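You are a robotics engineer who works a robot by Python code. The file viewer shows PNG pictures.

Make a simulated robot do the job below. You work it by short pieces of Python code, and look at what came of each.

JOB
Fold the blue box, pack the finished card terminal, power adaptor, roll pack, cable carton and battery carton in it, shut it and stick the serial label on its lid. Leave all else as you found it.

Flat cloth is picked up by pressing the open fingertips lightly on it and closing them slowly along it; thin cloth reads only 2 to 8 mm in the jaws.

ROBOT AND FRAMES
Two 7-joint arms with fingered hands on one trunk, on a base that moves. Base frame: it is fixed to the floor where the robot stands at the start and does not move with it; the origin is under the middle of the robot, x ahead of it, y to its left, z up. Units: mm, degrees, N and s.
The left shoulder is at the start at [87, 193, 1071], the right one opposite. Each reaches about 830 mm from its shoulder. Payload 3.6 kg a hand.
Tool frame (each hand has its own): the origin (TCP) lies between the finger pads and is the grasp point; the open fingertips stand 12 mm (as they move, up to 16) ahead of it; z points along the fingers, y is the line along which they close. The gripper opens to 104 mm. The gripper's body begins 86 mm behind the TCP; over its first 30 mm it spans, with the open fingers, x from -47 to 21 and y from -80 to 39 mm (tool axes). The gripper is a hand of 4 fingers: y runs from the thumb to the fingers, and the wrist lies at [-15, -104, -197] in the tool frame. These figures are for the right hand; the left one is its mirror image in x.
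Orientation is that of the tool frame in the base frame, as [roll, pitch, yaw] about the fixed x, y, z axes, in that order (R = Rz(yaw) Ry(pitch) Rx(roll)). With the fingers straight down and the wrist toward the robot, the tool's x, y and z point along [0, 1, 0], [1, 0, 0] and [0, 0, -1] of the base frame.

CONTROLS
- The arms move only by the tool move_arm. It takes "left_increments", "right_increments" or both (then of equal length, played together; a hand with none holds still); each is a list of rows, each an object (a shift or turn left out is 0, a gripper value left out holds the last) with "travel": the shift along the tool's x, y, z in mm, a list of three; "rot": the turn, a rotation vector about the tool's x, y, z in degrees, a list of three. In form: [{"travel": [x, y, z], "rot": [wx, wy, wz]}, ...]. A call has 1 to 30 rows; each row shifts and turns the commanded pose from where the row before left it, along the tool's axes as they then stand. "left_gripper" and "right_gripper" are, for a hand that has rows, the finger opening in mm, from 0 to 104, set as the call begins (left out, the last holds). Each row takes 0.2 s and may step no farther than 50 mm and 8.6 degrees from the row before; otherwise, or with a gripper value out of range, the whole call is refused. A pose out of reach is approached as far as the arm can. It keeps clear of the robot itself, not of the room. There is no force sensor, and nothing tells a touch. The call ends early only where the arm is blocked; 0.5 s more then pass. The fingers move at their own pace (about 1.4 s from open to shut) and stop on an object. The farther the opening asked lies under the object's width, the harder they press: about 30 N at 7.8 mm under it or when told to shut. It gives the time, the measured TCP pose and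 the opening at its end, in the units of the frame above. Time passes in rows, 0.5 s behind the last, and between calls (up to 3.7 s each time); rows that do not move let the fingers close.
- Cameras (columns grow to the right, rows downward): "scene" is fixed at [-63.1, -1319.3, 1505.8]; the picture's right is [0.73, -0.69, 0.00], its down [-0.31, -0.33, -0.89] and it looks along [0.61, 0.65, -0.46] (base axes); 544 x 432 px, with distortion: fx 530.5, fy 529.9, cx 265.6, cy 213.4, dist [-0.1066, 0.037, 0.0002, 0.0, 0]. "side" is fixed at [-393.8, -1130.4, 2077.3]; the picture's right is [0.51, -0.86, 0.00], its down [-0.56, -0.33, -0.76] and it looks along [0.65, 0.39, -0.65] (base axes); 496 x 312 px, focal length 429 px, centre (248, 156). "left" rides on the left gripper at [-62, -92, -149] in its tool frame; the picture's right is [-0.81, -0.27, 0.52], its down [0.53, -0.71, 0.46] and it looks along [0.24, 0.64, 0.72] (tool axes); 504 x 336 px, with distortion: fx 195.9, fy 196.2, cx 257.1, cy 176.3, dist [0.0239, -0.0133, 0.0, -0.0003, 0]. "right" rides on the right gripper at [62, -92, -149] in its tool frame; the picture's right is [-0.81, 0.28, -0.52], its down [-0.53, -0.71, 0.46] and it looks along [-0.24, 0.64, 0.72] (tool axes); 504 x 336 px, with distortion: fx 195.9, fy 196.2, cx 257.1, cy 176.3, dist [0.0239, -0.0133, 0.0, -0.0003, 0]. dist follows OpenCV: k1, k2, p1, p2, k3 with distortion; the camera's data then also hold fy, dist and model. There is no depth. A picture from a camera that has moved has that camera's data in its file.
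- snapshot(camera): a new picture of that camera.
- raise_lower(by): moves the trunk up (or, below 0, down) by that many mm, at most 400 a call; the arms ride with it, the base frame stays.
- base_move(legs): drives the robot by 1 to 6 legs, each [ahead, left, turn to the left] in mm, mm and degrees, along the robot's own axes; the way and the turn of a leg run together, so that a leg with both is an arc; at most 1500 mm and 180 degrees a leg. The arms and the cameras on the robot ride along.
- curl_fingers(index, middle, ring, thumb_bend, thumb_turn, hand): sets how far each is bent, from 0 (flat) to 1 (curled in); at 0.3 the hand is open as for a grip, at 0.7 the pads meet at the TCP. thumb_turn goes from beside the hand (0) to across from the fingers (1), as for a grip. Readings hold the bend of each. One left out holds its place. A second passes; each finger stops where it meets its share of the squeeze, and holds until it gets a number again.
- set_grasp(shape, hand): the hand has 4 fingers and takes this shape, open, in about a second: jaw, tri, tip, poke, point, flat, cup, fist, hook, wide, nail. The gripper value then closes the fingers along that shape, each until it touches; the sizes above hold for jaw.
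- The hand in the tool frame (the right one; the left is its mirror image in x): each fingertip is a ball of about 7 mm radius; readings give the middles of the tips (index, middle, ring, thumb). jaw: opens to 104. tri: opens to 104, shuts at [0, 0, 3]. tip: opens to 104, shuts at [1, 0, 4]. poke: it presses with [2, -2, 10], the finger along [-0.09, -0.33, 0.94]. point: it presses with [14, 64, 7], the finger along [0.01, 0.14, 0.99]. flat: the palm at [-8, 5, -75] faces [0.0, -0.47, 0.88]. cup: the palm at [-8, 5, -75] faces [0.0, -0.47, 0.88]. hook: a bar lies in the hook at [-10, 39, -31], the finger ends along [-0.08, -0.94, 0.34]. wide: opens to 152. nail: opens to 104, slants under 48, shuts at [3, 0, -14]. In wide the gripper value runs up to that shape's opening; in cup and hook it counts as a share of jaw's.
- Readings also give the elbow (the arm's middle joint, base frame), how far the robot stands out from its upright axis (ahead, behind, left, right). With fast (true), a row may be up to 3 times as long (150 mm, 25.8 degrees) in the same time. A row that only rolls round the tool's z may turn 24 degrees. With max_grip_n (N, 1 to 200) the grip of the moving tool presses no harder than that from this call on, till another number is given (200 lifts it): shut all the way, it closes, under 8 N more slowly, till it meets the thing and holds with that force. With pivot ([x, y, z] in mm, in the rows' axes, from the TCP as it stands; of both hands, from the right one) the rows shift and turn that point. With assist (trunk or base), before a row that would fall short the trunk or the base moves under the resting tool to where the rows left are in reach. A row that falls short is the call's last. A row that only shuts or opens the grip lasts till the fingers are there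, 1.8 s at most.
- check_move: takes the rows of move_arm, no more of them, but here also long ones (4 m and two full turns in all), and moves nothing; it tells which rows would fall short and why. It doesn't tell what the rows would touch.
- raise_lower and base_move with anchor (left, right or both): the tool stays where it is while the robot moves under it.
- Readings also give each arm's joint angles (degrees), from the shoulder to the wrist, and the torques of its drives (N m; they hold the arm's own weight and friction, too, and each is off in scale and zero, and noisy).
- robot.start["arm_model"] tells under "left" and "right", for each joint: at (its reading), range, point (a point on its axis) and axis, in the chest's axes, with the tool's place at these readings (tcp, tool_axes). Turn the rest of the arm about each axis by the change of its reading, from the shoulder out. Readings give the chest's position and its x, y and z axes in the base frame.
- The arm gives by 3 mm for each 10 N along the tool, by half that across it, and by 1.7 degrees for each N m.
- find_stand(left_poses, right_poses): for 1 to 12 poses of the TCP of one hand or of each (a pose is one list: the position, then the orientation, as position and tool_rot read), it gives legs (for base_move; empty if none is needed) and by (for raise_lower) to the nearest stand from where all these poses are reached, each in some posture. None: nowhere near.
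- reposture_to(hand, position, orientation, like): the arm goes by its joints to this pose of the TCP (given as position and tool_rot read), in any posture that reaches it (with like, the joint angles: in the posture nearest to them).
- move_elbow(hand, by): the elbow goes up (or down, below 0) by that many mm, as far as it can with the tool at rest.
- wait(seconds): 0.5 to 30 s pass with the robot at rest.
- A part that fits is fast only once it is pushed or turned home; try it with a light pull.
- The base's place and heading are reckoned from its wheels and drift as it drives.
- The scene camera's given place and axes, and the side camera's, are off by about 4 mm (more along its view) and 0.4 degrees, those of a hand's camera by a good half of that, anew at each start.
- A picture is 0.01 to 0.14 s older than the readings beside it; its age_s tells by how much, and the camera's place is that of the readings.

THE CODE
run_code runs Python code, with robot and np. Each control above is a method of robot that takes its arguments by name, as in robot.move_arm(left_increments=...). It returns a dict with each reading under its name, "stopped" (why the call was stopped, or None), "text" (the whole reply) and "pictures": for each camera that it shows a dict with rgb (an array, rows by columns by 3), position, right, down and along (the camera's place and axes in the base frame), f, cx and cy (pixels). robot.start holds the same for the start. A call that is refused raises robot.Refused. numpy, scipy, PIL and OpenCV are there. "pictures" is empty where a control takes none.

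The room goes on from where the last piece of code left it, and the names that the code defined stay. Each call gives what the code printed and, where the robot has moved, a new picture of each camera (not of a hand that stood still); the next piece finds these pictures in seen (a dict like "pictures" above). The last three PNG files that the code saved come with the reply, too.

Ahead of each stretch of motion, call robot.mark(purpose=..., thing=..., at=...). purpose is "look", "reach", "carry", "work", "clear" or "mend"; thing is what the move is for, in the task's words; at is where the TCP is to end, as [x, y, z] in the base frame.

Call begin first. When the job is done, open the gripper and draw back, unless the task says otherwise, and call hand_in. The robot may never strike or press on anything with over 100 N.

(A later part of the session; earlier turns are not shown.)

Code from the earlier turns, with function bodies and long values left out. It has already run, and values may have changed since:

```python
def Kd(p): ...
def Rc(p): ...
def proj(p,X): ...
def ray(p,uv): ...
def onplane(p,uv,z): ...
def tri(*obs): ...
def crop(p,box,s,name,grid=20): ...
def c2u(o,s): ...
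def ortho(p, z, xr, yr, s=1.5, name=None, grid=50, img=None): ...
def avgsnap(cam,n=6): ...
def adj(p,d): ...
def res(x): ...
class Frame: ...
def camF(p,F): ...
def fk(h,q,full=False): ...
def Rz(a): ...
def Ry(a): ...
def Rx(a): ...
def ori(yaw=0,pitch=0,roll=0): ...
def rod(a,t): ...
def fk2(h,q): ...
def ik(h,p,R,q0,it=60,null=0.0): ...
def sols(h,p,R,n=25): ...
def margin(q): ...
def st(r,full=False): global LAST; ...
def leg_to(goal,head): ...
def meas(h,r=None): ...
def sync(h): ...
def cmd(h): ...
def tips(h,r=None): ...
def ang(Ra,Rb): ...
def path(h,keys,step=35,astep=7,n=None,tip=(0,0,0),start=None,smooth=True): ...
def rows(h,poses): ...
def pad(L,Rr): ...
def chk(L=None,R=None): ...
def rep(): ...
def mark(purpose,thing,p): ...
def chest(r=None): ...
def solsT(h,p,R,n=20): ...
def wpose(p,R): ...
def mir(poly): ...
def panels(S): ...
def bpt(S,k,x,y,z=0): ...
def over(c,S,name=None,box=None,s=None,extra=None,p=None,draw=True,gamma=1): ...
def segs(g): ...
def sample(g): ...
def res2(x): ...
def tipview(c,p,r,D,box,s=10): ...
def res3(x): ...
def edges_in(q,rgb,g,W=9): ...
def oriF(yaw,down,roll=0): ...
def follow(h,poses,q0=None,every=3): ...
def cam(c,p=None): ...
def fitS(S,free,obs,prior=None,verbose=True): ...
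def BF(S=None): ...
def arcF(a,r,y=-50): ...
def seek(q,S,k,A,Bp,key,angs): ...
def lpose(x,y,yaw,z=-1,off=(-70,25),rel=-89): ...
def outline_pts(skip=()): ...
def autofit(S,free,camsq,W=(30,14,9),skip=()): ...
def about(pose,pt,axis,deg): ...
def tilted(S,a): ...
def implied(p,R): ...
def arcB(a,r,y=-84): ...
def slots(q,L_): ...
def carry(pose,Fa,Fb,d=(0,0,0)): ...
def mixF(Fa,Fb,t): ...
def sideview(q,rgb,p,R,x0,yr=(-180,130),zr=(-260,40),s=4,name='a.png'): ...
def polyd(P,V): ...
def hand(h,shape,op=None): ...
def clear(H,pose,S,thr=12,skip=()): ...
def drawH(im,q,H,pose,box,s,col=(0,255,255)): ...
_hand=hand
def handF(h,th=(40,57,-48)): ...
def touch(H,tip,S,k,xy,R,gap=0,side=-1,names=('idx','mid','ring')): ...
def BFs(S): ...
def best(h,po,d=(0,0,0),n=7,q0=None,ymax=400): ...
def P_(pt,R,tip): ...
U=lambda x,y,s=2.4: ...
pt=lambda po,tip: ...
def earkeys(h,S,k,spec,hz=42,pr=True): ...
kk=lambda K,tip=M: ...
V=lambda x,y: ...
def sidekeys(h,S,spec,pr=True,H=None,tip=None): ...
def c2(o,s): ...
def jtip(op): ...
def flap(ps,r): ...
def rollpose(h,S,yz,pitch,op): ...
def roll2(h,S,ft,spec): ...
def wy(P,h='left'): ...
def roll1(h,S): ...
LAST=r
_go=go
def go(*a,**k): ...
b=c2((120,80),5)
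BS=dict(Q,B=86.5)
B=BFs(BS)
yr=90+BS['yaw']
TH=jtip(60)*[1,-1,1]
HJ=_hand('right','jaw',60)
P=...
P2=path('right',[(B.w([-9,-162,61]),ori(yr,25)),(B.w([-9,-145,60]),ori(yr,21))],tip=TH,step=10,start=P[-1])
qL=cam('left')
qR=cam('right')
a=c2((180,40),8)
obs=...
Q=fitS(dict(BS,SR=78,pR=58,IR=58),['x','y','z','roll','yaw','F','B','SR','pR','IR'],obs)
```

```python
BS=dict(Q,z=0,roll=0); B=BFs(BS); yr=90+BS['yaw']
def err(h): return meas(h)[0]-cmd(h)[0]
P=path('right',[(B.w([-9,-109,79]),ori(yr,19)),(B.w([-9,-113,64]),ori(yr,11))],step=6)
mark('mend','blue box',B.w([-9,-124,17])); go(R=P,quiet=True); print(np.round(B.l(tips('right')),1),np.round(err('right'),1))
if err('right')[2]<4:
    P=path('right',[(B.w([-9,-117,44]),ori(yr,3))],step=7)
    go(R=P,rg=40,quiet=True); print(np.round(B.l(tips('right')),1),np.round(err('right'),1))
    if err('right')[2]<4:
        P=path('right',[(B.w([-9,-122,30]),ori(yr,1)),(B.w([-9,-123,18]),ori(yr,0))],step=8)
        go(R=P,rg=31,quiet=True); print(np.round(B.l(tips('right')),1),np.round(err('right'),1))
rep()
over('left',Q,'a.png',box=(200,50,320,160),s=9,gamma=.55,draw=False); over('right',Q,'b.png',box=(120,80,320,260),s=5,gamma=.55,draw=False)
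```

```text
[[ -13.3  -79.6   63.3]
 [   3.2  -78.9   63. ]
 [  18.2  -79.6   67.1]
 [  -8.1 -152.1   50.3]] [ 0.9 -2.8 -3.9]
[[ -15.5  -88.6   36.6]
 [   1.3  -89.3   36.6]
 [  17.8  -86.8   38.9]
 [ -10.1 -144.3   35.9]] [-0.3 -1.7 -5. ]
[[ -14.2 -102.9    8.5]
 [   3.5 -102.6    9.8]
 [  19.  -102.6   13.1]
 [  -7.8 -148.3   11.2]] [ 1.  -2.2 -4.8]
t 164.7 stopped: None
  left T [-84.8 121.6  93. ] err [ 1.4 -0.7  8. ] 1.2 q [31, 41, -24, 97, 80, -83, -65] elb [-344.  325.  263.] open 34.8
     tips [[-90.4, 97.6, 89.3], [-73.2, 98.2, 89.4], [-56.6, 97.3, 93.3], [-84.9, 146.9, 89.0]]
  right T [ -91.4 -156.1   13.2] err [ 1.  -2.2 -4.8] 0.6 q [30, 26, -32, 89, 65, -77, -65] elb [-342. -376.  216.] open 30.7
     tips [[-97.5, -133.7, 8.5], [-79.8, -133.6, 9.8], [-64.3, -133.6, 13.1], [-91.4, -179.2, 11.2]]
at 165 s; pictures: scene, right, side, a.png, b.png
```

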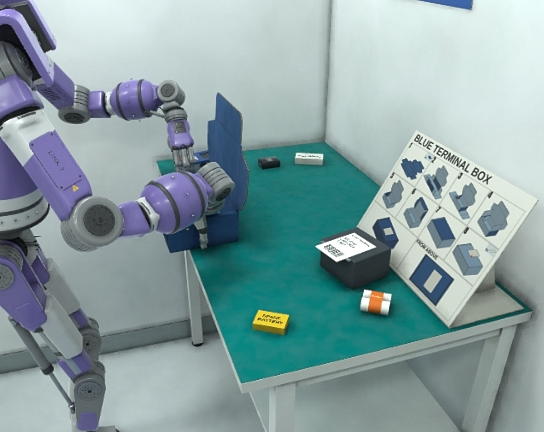

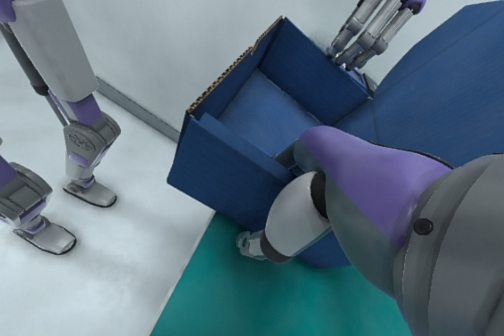

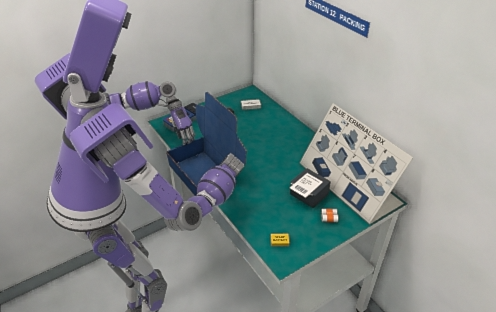

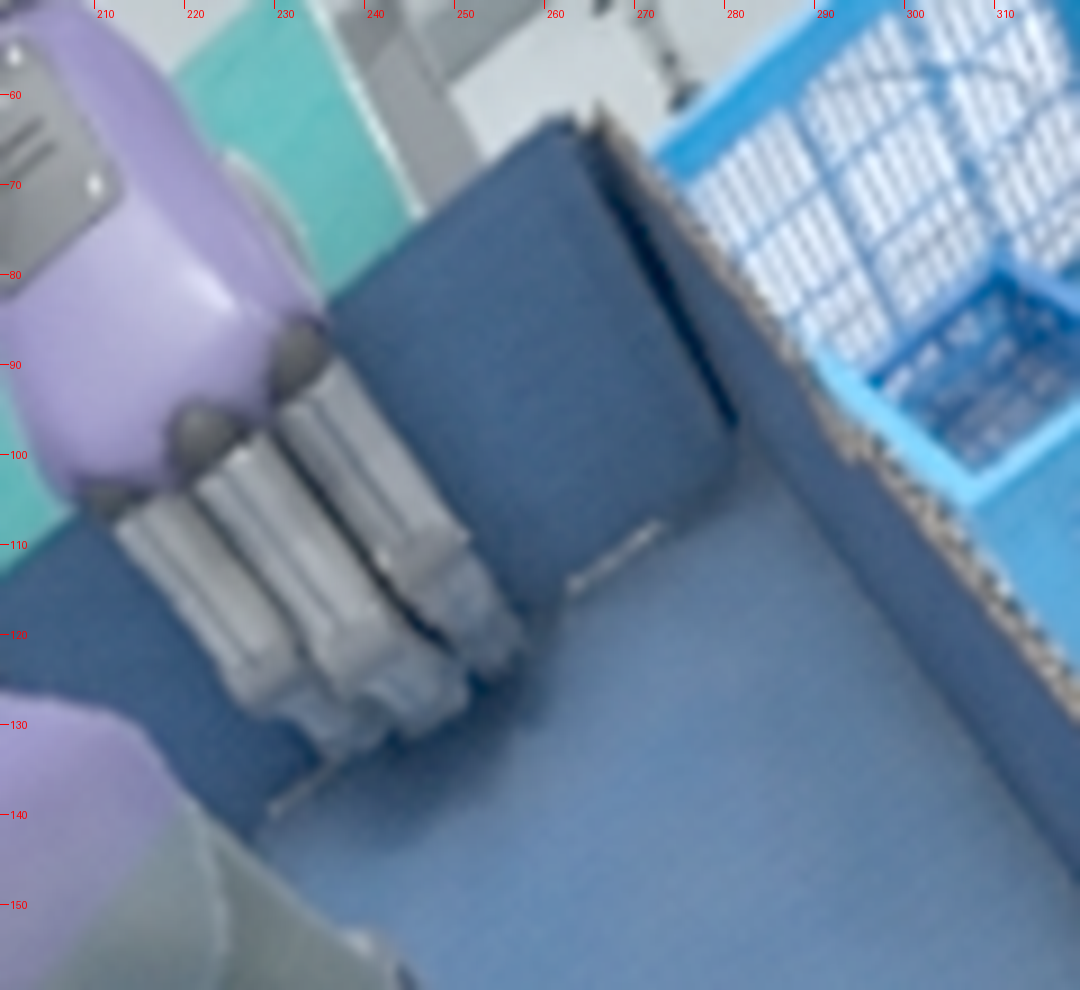

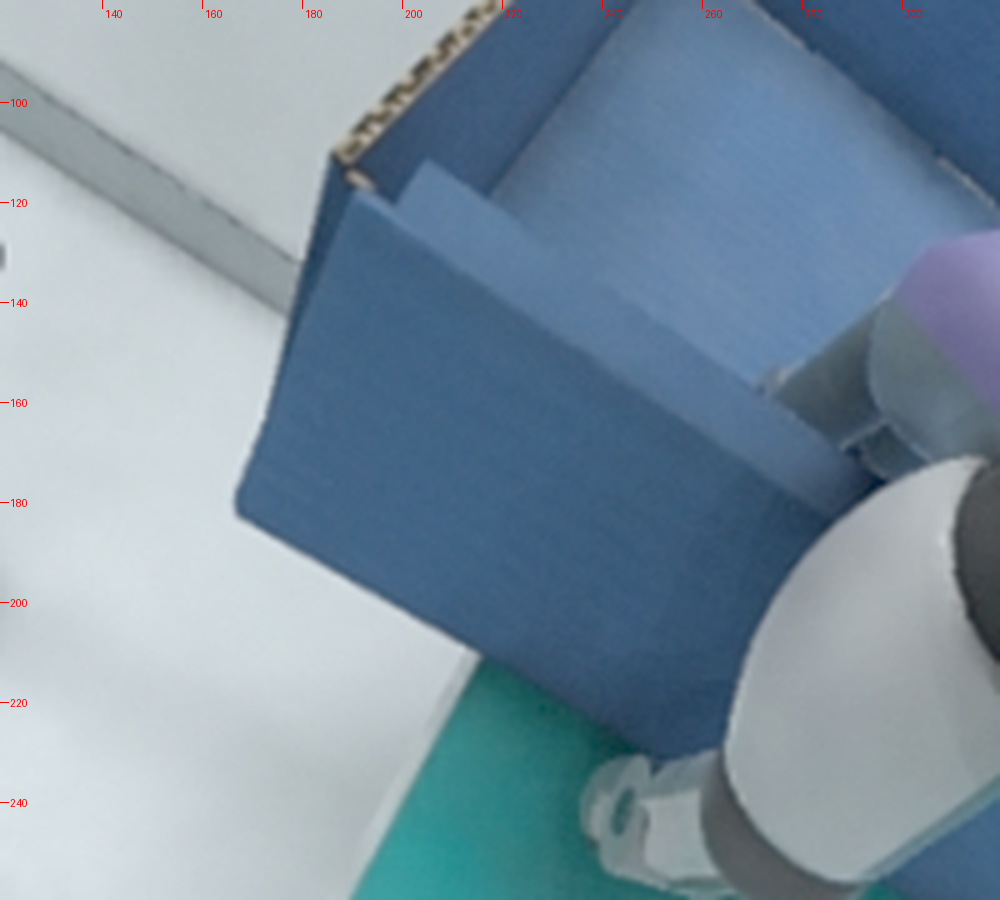

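```python
sync('right')
R0=ori(yr,0)
P=[(B.w([-9,-127,16]),R0)]+[(B.w([-9,-128,17]),R0)]*4
mark('work','blue box',P[-1][0]); go(R=P,rg=0,max_grip_n=200); print(np.round(B.l(tips('right')),1),LAST['right_fingertips'])
over('left',Q,'a.png',box=(200,50,320,160),s=9,gamma=.55,draw=False); over('right',Q,'b.png',box=(120,80,320,260),s=5,gamma=.55,draw=False)
```

```text
t 166.2 stopped: None
  left T [-84.6 121.4  93. ] err [ 1.6 -0.9  8. ] 1.2 q [31, 41, -24, 97, 80, -83, -65] elb [-344.  325.  263.] open 33.8
     tips [[-90.1, 97.4, 89.3], [-73.5, 97.6, 87.5], [-56.4, 97.1, 93.3], [-84.7, 146.7, 89.0]]
  right T [ -92.4 -160.2   15. ] err [ 0.  -1.4 -2. ] 0.2 q [30, 26, -31, 90, 65, -77, -65] elb [-341. -379.  217.] open 17.7
     tips [[-98.2, -144.7, 12.1], [-80.7, -142.7, 12.6], [-65.1, -139.6, 15.6], [-92.6, -162.4, 14.9]]
[[ -14.8 -113.9   12.1]
 [   2.7 -111.8   12.6]
 [  18.3 -108.6   15.6]
 [  -9.2 -131.6   14.9]] [[5.9, 15.5, 2.8], [-11.6, 17.6, 2.4], [-27.2, 20.8, -0.6], [0.2, -2.2, 0.1]]
at 166 s; pictures: scene, right, side, a.png, b.png
```

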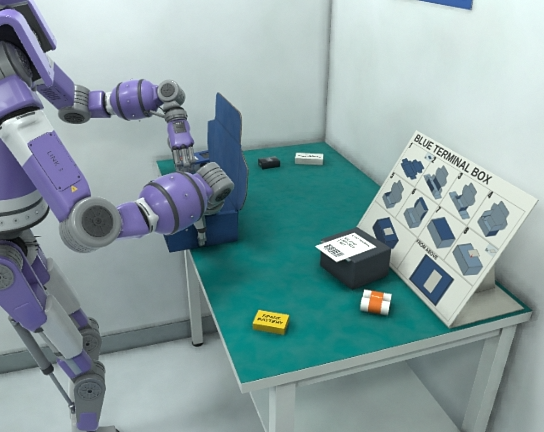

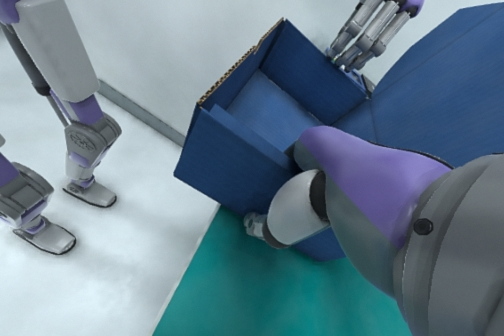

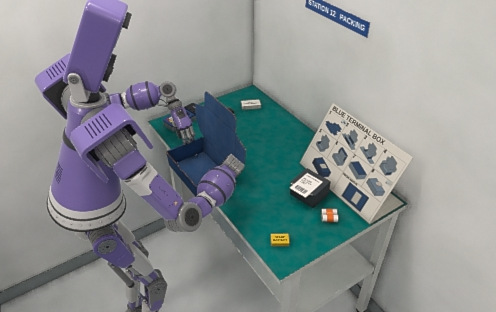

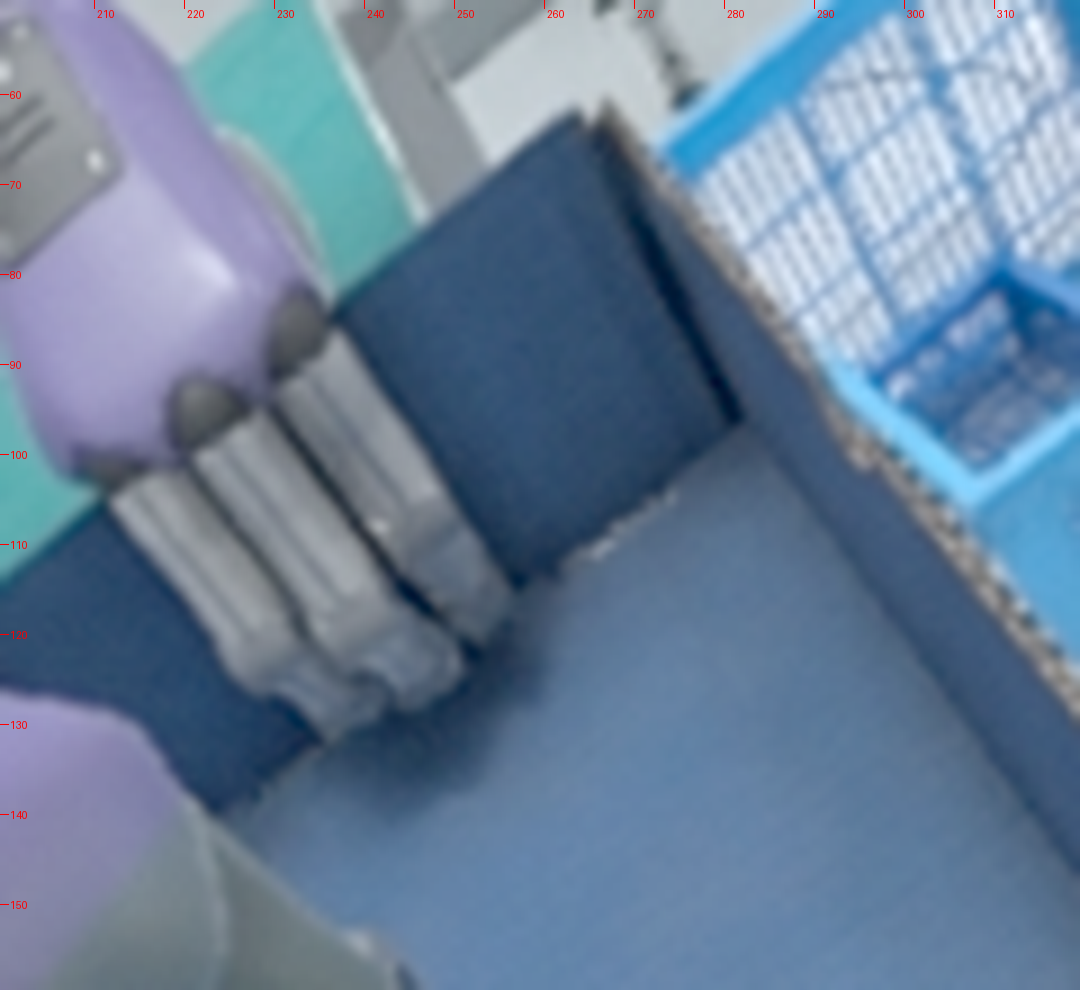

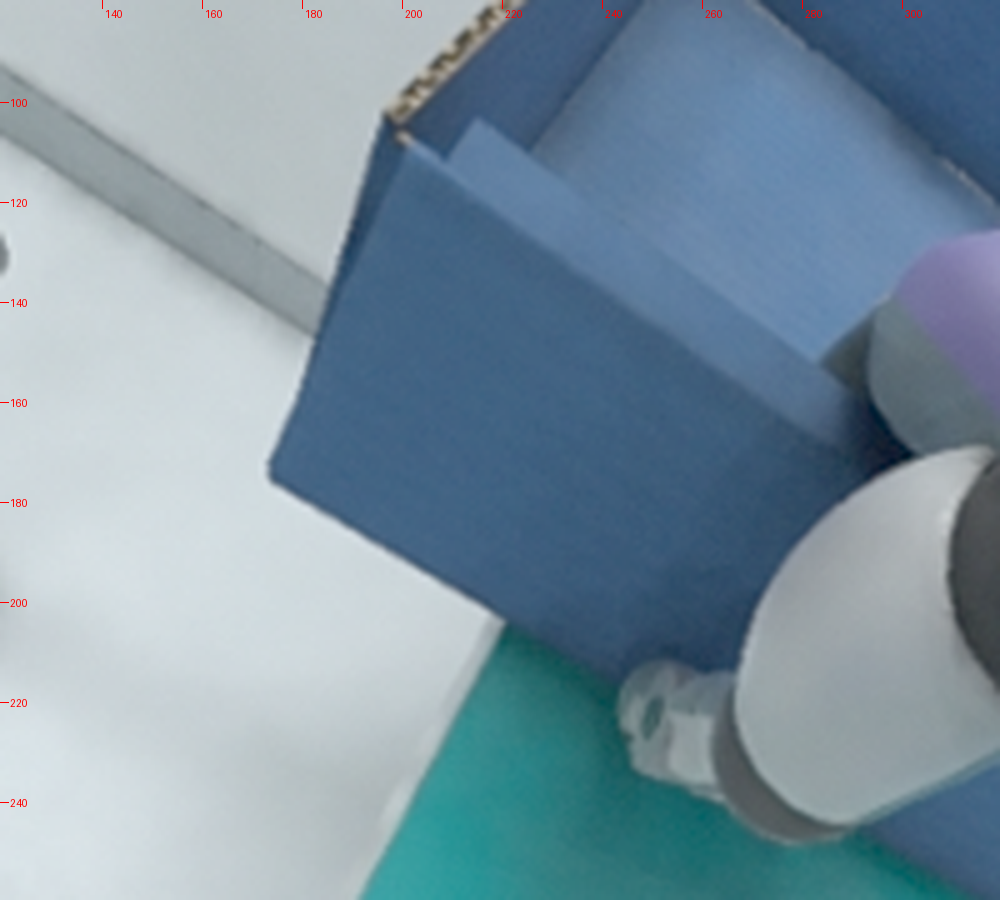

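```python
P=[(B.w([-9,-131,17]),R0),(B.w([-9,-134,17]),R0)]
mark('work','blue box',P[-1][0]); go(R=P,quiet=True); print(np.round(B.l(tips('right')),1),np.round(err('right'),1))
y0=B.l(tips('right'))[[0,1,3],1]; yc=(y0[:2].mean()+y0[2])/2
P=[(B.w([-9,(yc-134)/2,19]),R0),(B.w([-9,yc,22]),R0),(B.w([-9,yc,24]),R0)]
mark('clear','blue box',P[-1][0]); go(R=P,rg=34); print(np.round(B.l(tips('right')),1))
over('left',Q,'a.png',box=(200,50,320,160),s=9,gamma=.55,draw=False); over('right',Q,'b.png',box=(120,80,320,260),s=5,gamma=.55,draw=False)
```

```text
[[ -15.3 -118.6   14.4]
 [   1.6 -116.9   14.8]
 [  17.3 -115.5   17.8]
 [  -9.6 -136.3   17.2]] [-0.4 -0.1  0.3]
t 168.0 stopped: None
  left T [-84.5 121.3  92.4] err [ 1.7 -1.   7.4] 1.2 q [31, 41, -24, 97, 80, -82, -65] elb [-344.  325.  263.] open 34.9
     tips [[-90.1, 97.3, 88.7], [-72.8, 95.1, 88.8], [-56.3, 97.0, 92.7], [-84.7, 146.6, 88.4]]
  right T [ -93.2 -158.3   22.9] err [-0.7 -0.4 -1.1] 0.1 q [30, 27, -31, 91, 65, -78, -64] elb [-344. -383.  220.] open 35.7
     tips [[-99.8, -131.2, 18.3], [-80.6, -130.0, 18.8], [-65.8, -131.3, 23.2], [-93.2, -177.9, 20.6]]
[[ -16.5 -100.3   18.3]
 [   2.7  -99.1   18.8]
 [  17.5 -100.3   23.2]
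 [  -9.6 -147.    20.6]]
at 168 s; pictures: scene, right, side, a.png, b.png
```

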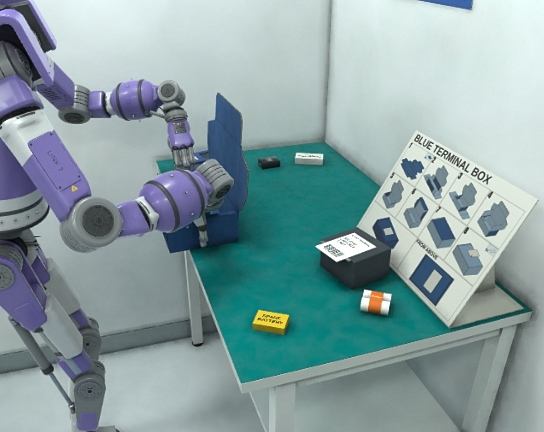

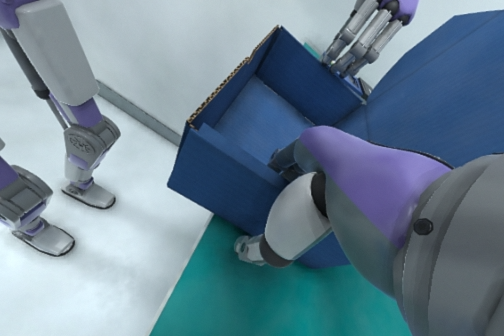

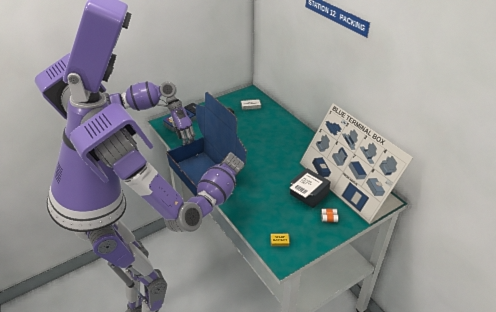

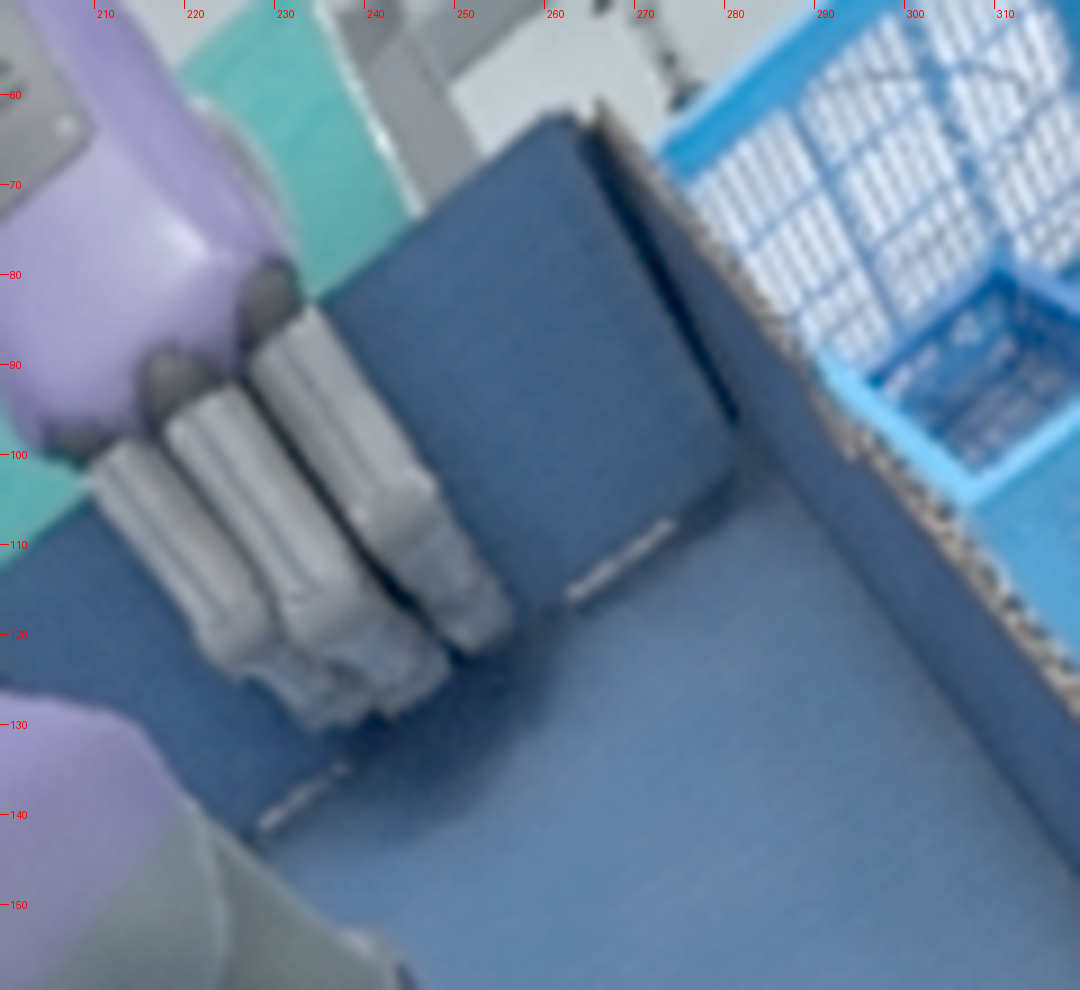

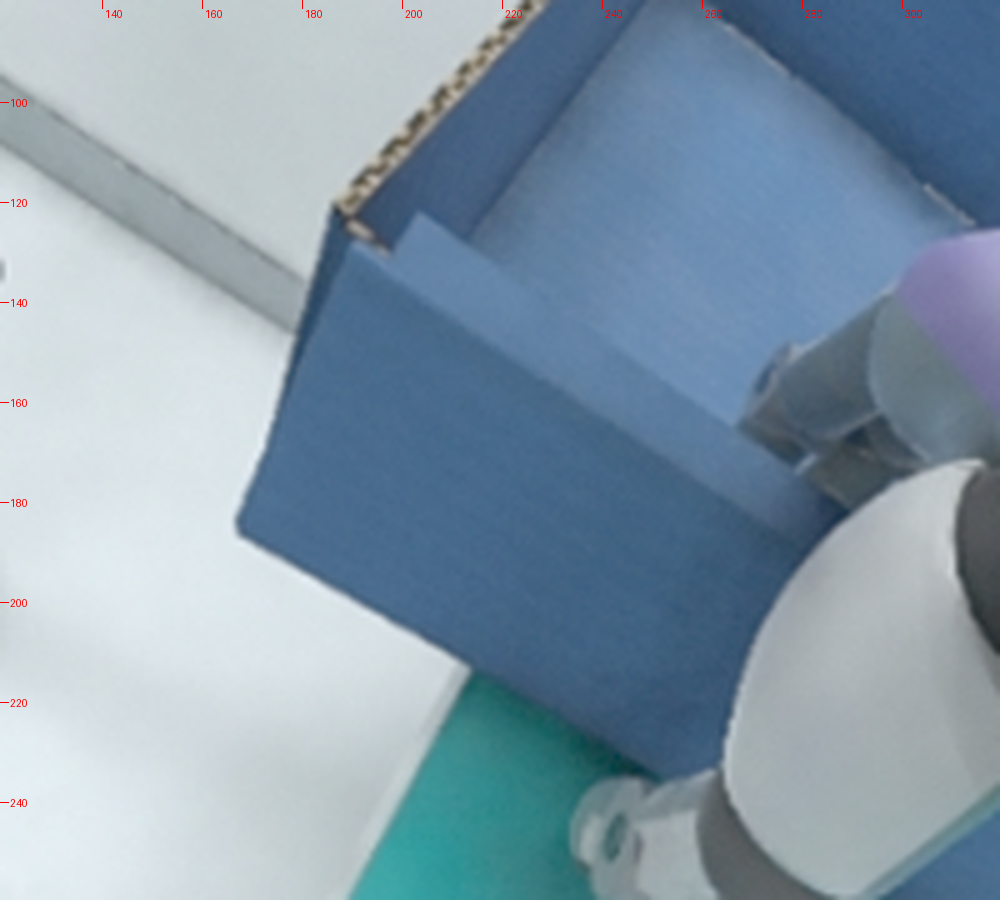

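```python
P=[(B.w([-9,-126,32]),R0),(B.w([-9,-126,40]),R0)]
mark('mend','blue box',B.w([-9,-129,20])); go(R=P,quiet=True)
P=[(B.w([-9,-129,40]),R0)]*3+[(B.w([-9,-130,z]),R0) for z in(35,30,25,20)]
go(R=P,rg=0); print(np.round(B.l(tips('right')),1),LAST['right_fingertips'])
over('left',Q,'a.png',box=(200,50,320,160),s=9,gamma=.55,draw=False); over('right',Q,'b.png',box=(120,80,320,260),s=5,gamma=.55,draw=False)
```

```text
t 171.1 stopped: None
  left T [-84.6 121.1  92.2] err [ 1.6 -1.1  7.2] 1.2 q [31, 41, -24, 97, 80, -82, -65] elb [-344.  325.  263.] open 34.7
     tips [[-90.2, 97.2, 88.5], [-73.2, 96.3, 88.6], [-56.4, 96.8, 92.5], [-84.7, 146.5, 88.2]]
  right T [ -92.8 -163.1   21.9] err [-0.3 -2.3  1.9] 0.1 q [30, 27, -31, 90, 66, -78, -65] elb [-344. -385.  220.] open 19.4
     tips [[-98.7, -139.1, 17.7], [-81.0, -139.4, 17.5], [-65.1, -140.6, 21.6], [-93.6, -172.3, 18.8]]
[[ -15.3 -108.3   17.7]
 [   2.4 -108.5   17.5]
 [  18.3 -109.6   21.6]
 [ -10.1 -141.5   18.8]] [[6.0, 24.0, 4.1], [-11.7, 23.8, 4.3], [-27.6, 22.6, 0.2], [0.8, -9.2, 3.1]]
at 171 s; pictures: scene, right, side, a.png, b.png
```

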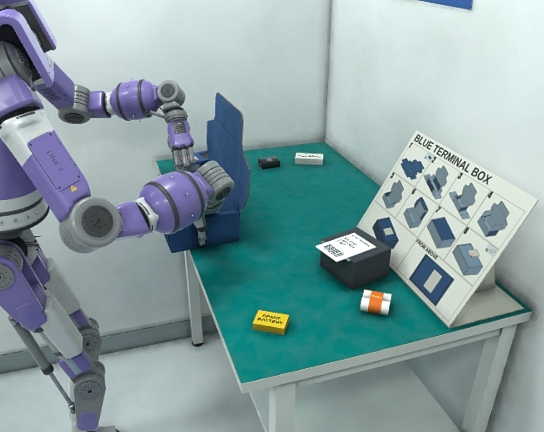

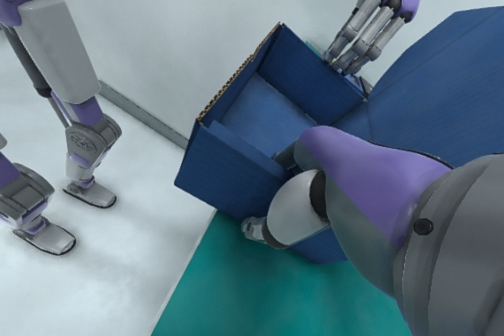

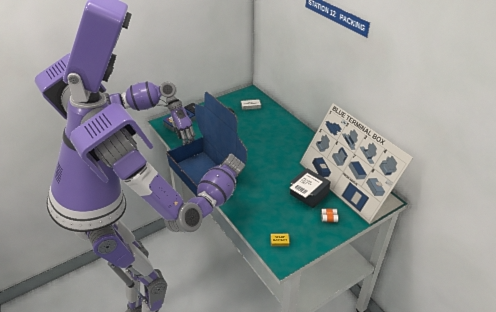

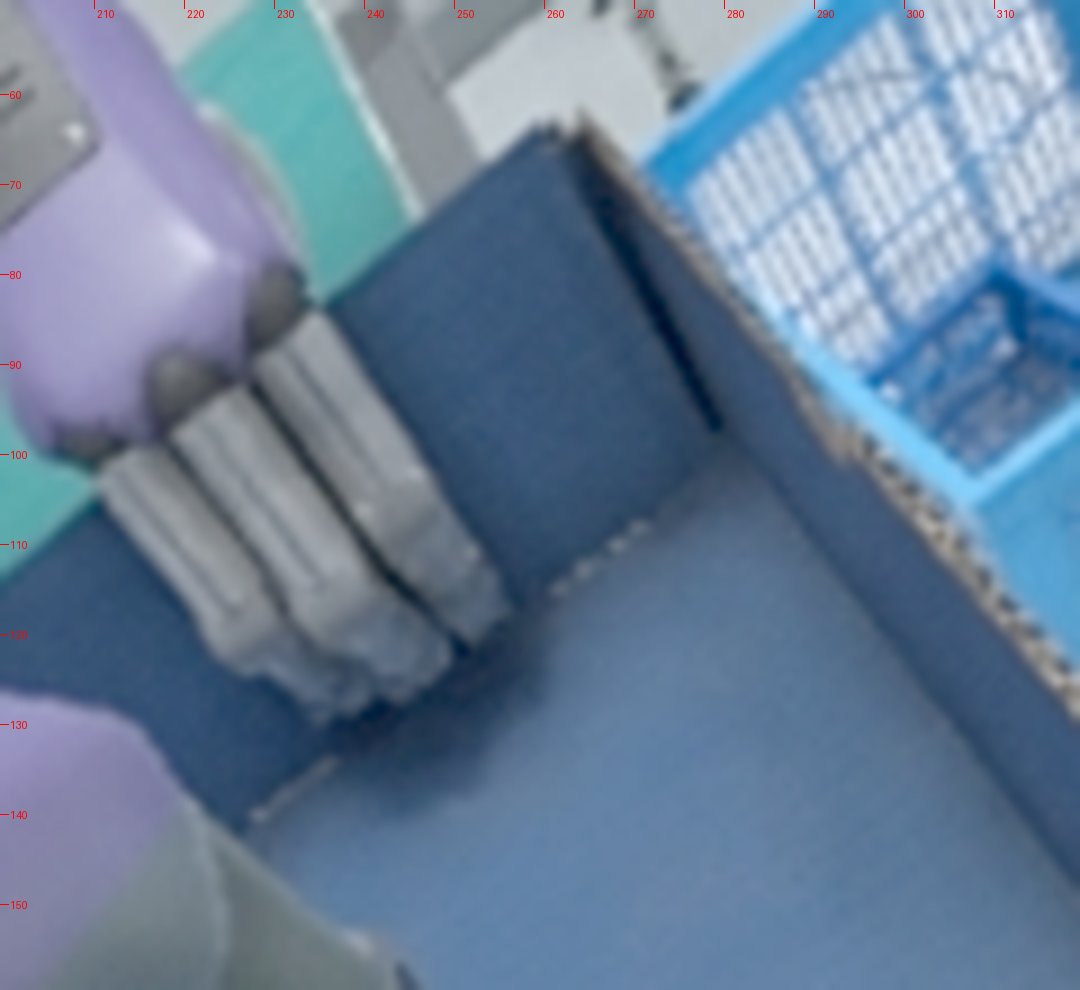

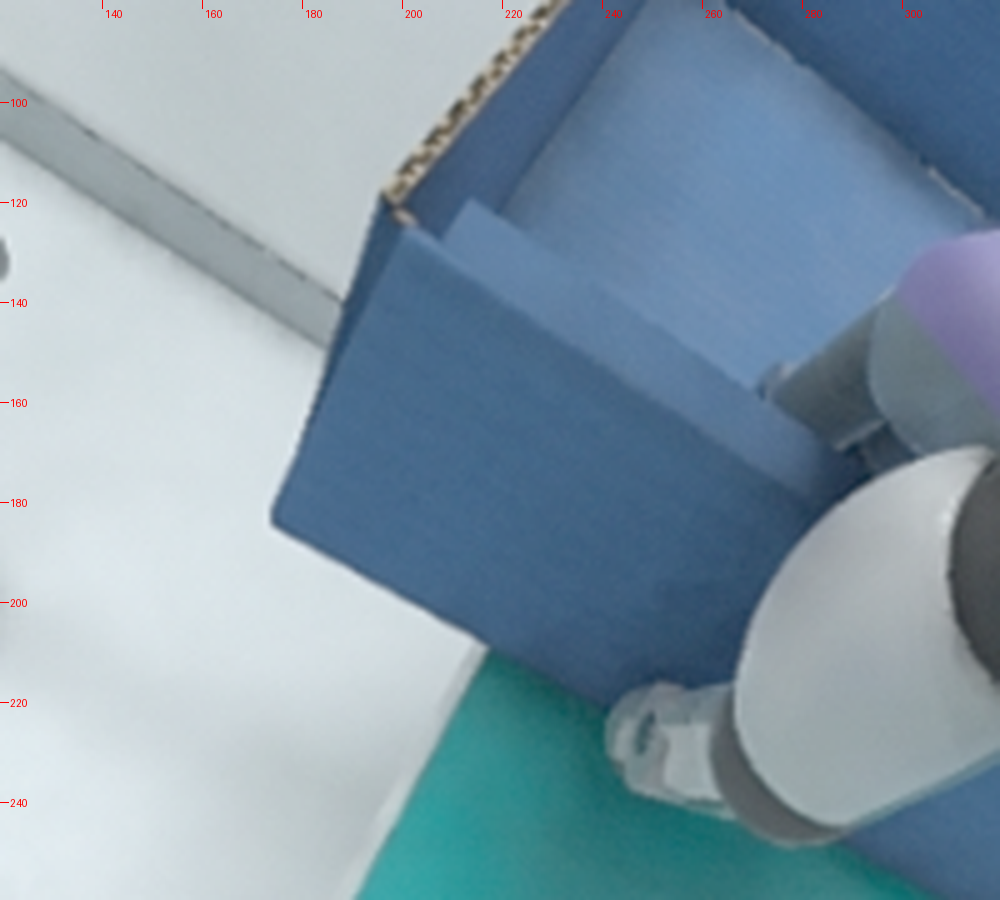

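```python
mark('work','blue box',cmd('right')[0])
r=robot.curl_fingers(index=.74,middle=.74,ring=.74,thumb_bend=.74,hand='right'); LAST=r; rep(); print(np.round(B.l(tips('right')),1),LAST['right_fingertips'],LAST['right_bend'])
over('left',Q,'a.png',box=(200,50,320,160),s=9,gamma=.55,draw=False); over('right',Q,'b.png',box=(120,80,320,260),s=5,gamma=.55,draw=False)
```

```text
t 172.3 stopped: None
  left T [-84.4 121.8  92.1] err [ 1.8 -0.5  7.1] 1.1 q [31, 41, -24, 97, 80, -82, -65] elb [-344.  325.  263.] open 34.6
     tips [[-90.0, 97.8, 88.3], [-72.9, 99.0, 87.8], [-56.2, 97.5, 92.3], [-84.6, 147.1, 88.1]]
  right T [ -92.8 -163.1   21.4] err [-0.3 -2.3  1.4] 0.3 q [30, 27, -31, 90, 66, -78, -65] elb [-344. -385.  220.] open 4.8
     tips [[-100.7, -149.2, 18.3], [-80.6, -148.2, 19.7], [-64.7, -148.7, 20.4], [-94.7, -167.0, 20.8]]
[[ -17.2 -118.4   18.3]
 [   2.9 -117.2   19.7]
 [  18.8 -117.7   20.4]
 [ -11.2 -136.2   20.8]] [[7.9, 13.9, 3.0], [-12.2, 15.0, 1.6], [-28.1, 14.5, 1.0], [1.9, -3.9, 0.6]] [0.65, 0.65, 0.63, 0.73, 1.0]
at 172 s; pictures: scene, right, side, a.png, b.png
```

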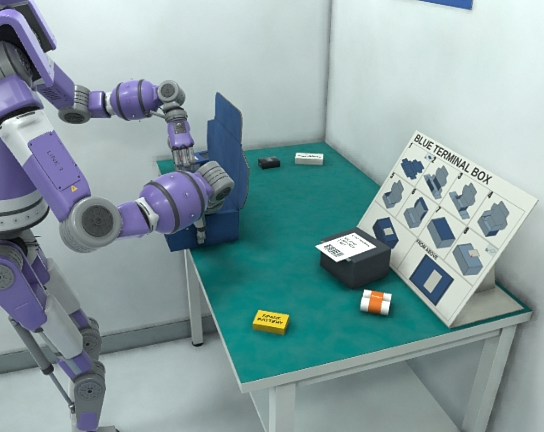

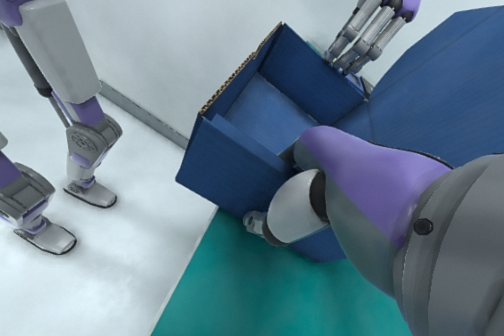

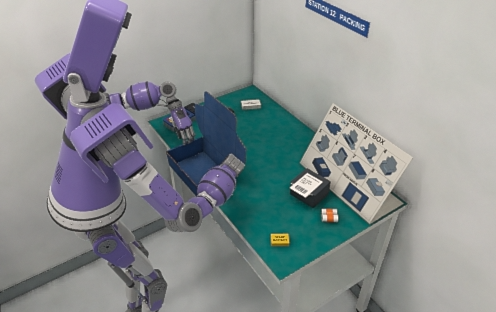

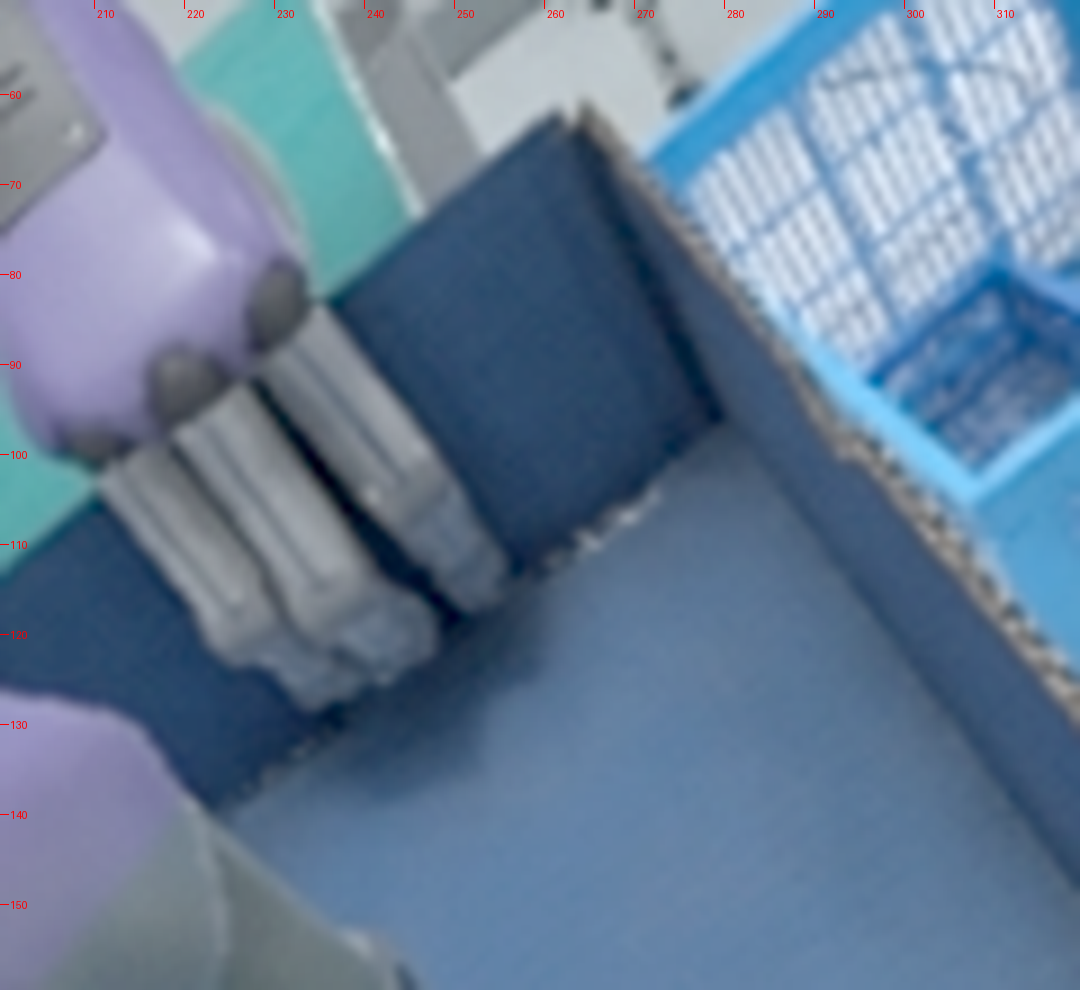

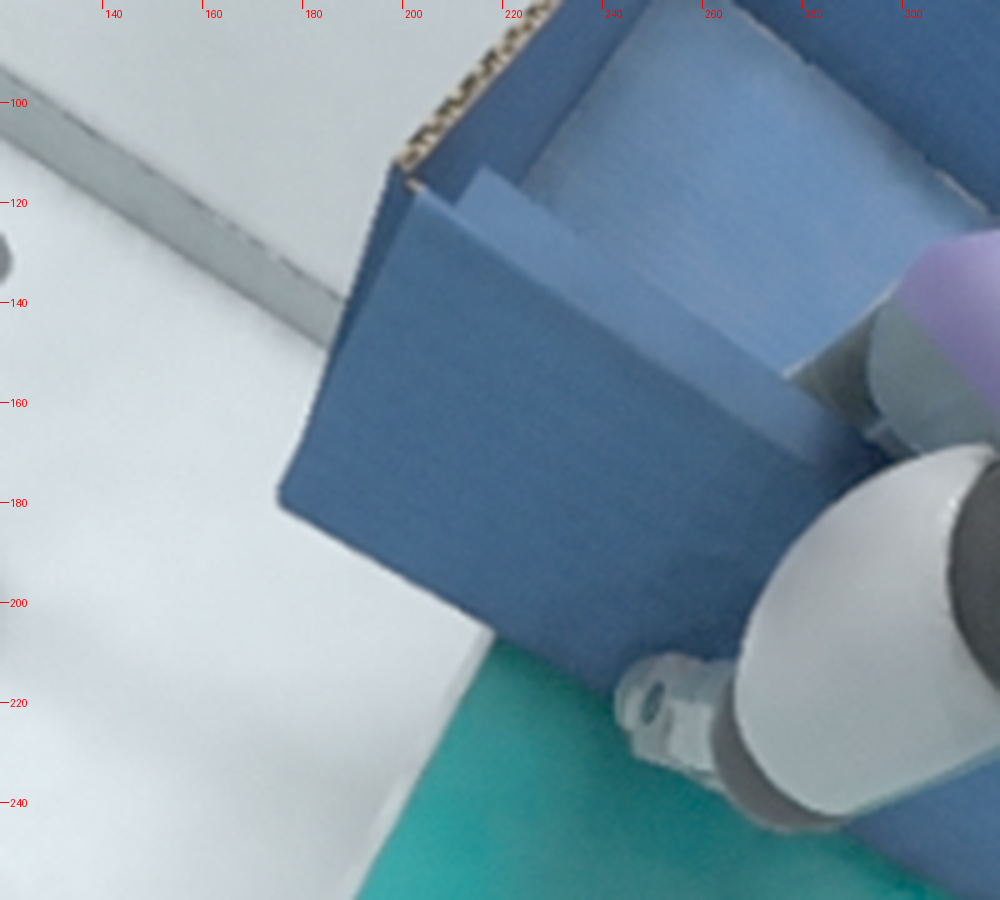

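```python
P=[(B.w([-9,-130,z]),ori(yr,p)) for z,p in((17,4),(14,8),(11,12),(8,13),(6,13))]
mark('work','blue box',P[-1][0]); go(R=P); print(np.round(B.l(tips('right')),1),LAST['right_fingertips'])
over('left',Q,'a.png',box=(200,50,320,160),s=9,gamma=.55,draw=False); over('right',Q,'b.png',box=(120,80,320,260),s=5,gamma=.55,draw=False); over('scene',Q,'c.png',box=(150,160,260,270),s=8,gamma=.7,draw=False)
```

```text
t 173.8 stopped: None
  left T [-85.4 121.5  91.2] err [ 0.8 -0.8  6.2] 1.2 q [31, 41, -24, 96, 80, -82, -65] elb [-344.  325.  263.] open 36.0
     tips [[-91.2, 98.0, 88.7], [-73.4, 97.3, 87.9], [-57.2, 97.2, 91.4], [-85.5, 146.8, 87.2]]
  right T [ -93.2 -159.3   14.7] err [-0.7  1.6  8.7] 0.1 q [27, 26, -25, 83, 79, -75, -79] elb [-356. -382.  213.] open 5.0
     tips [[-100.8, -145.5, 14.2], [-80.9, -146.7, 16.7], [-64.3, -146.0, 15.7], [-94.3, -164.9, 11.4]]
[[ -17.4 -114.7   14.2]
 [   2.5 -115.8   16.7]
 [  19.1 -115.    15.7]
 [ -10.8 -134.    11.4]] [[7.7, 13.3, 3.5], [-12.2, 12.7, 0.8], [-28.8, 13.3, 2.0], [1.1, -6.2, 1.9]]
at 174 s; pictures: scene, right, side, a.png, b.png, c.png
```

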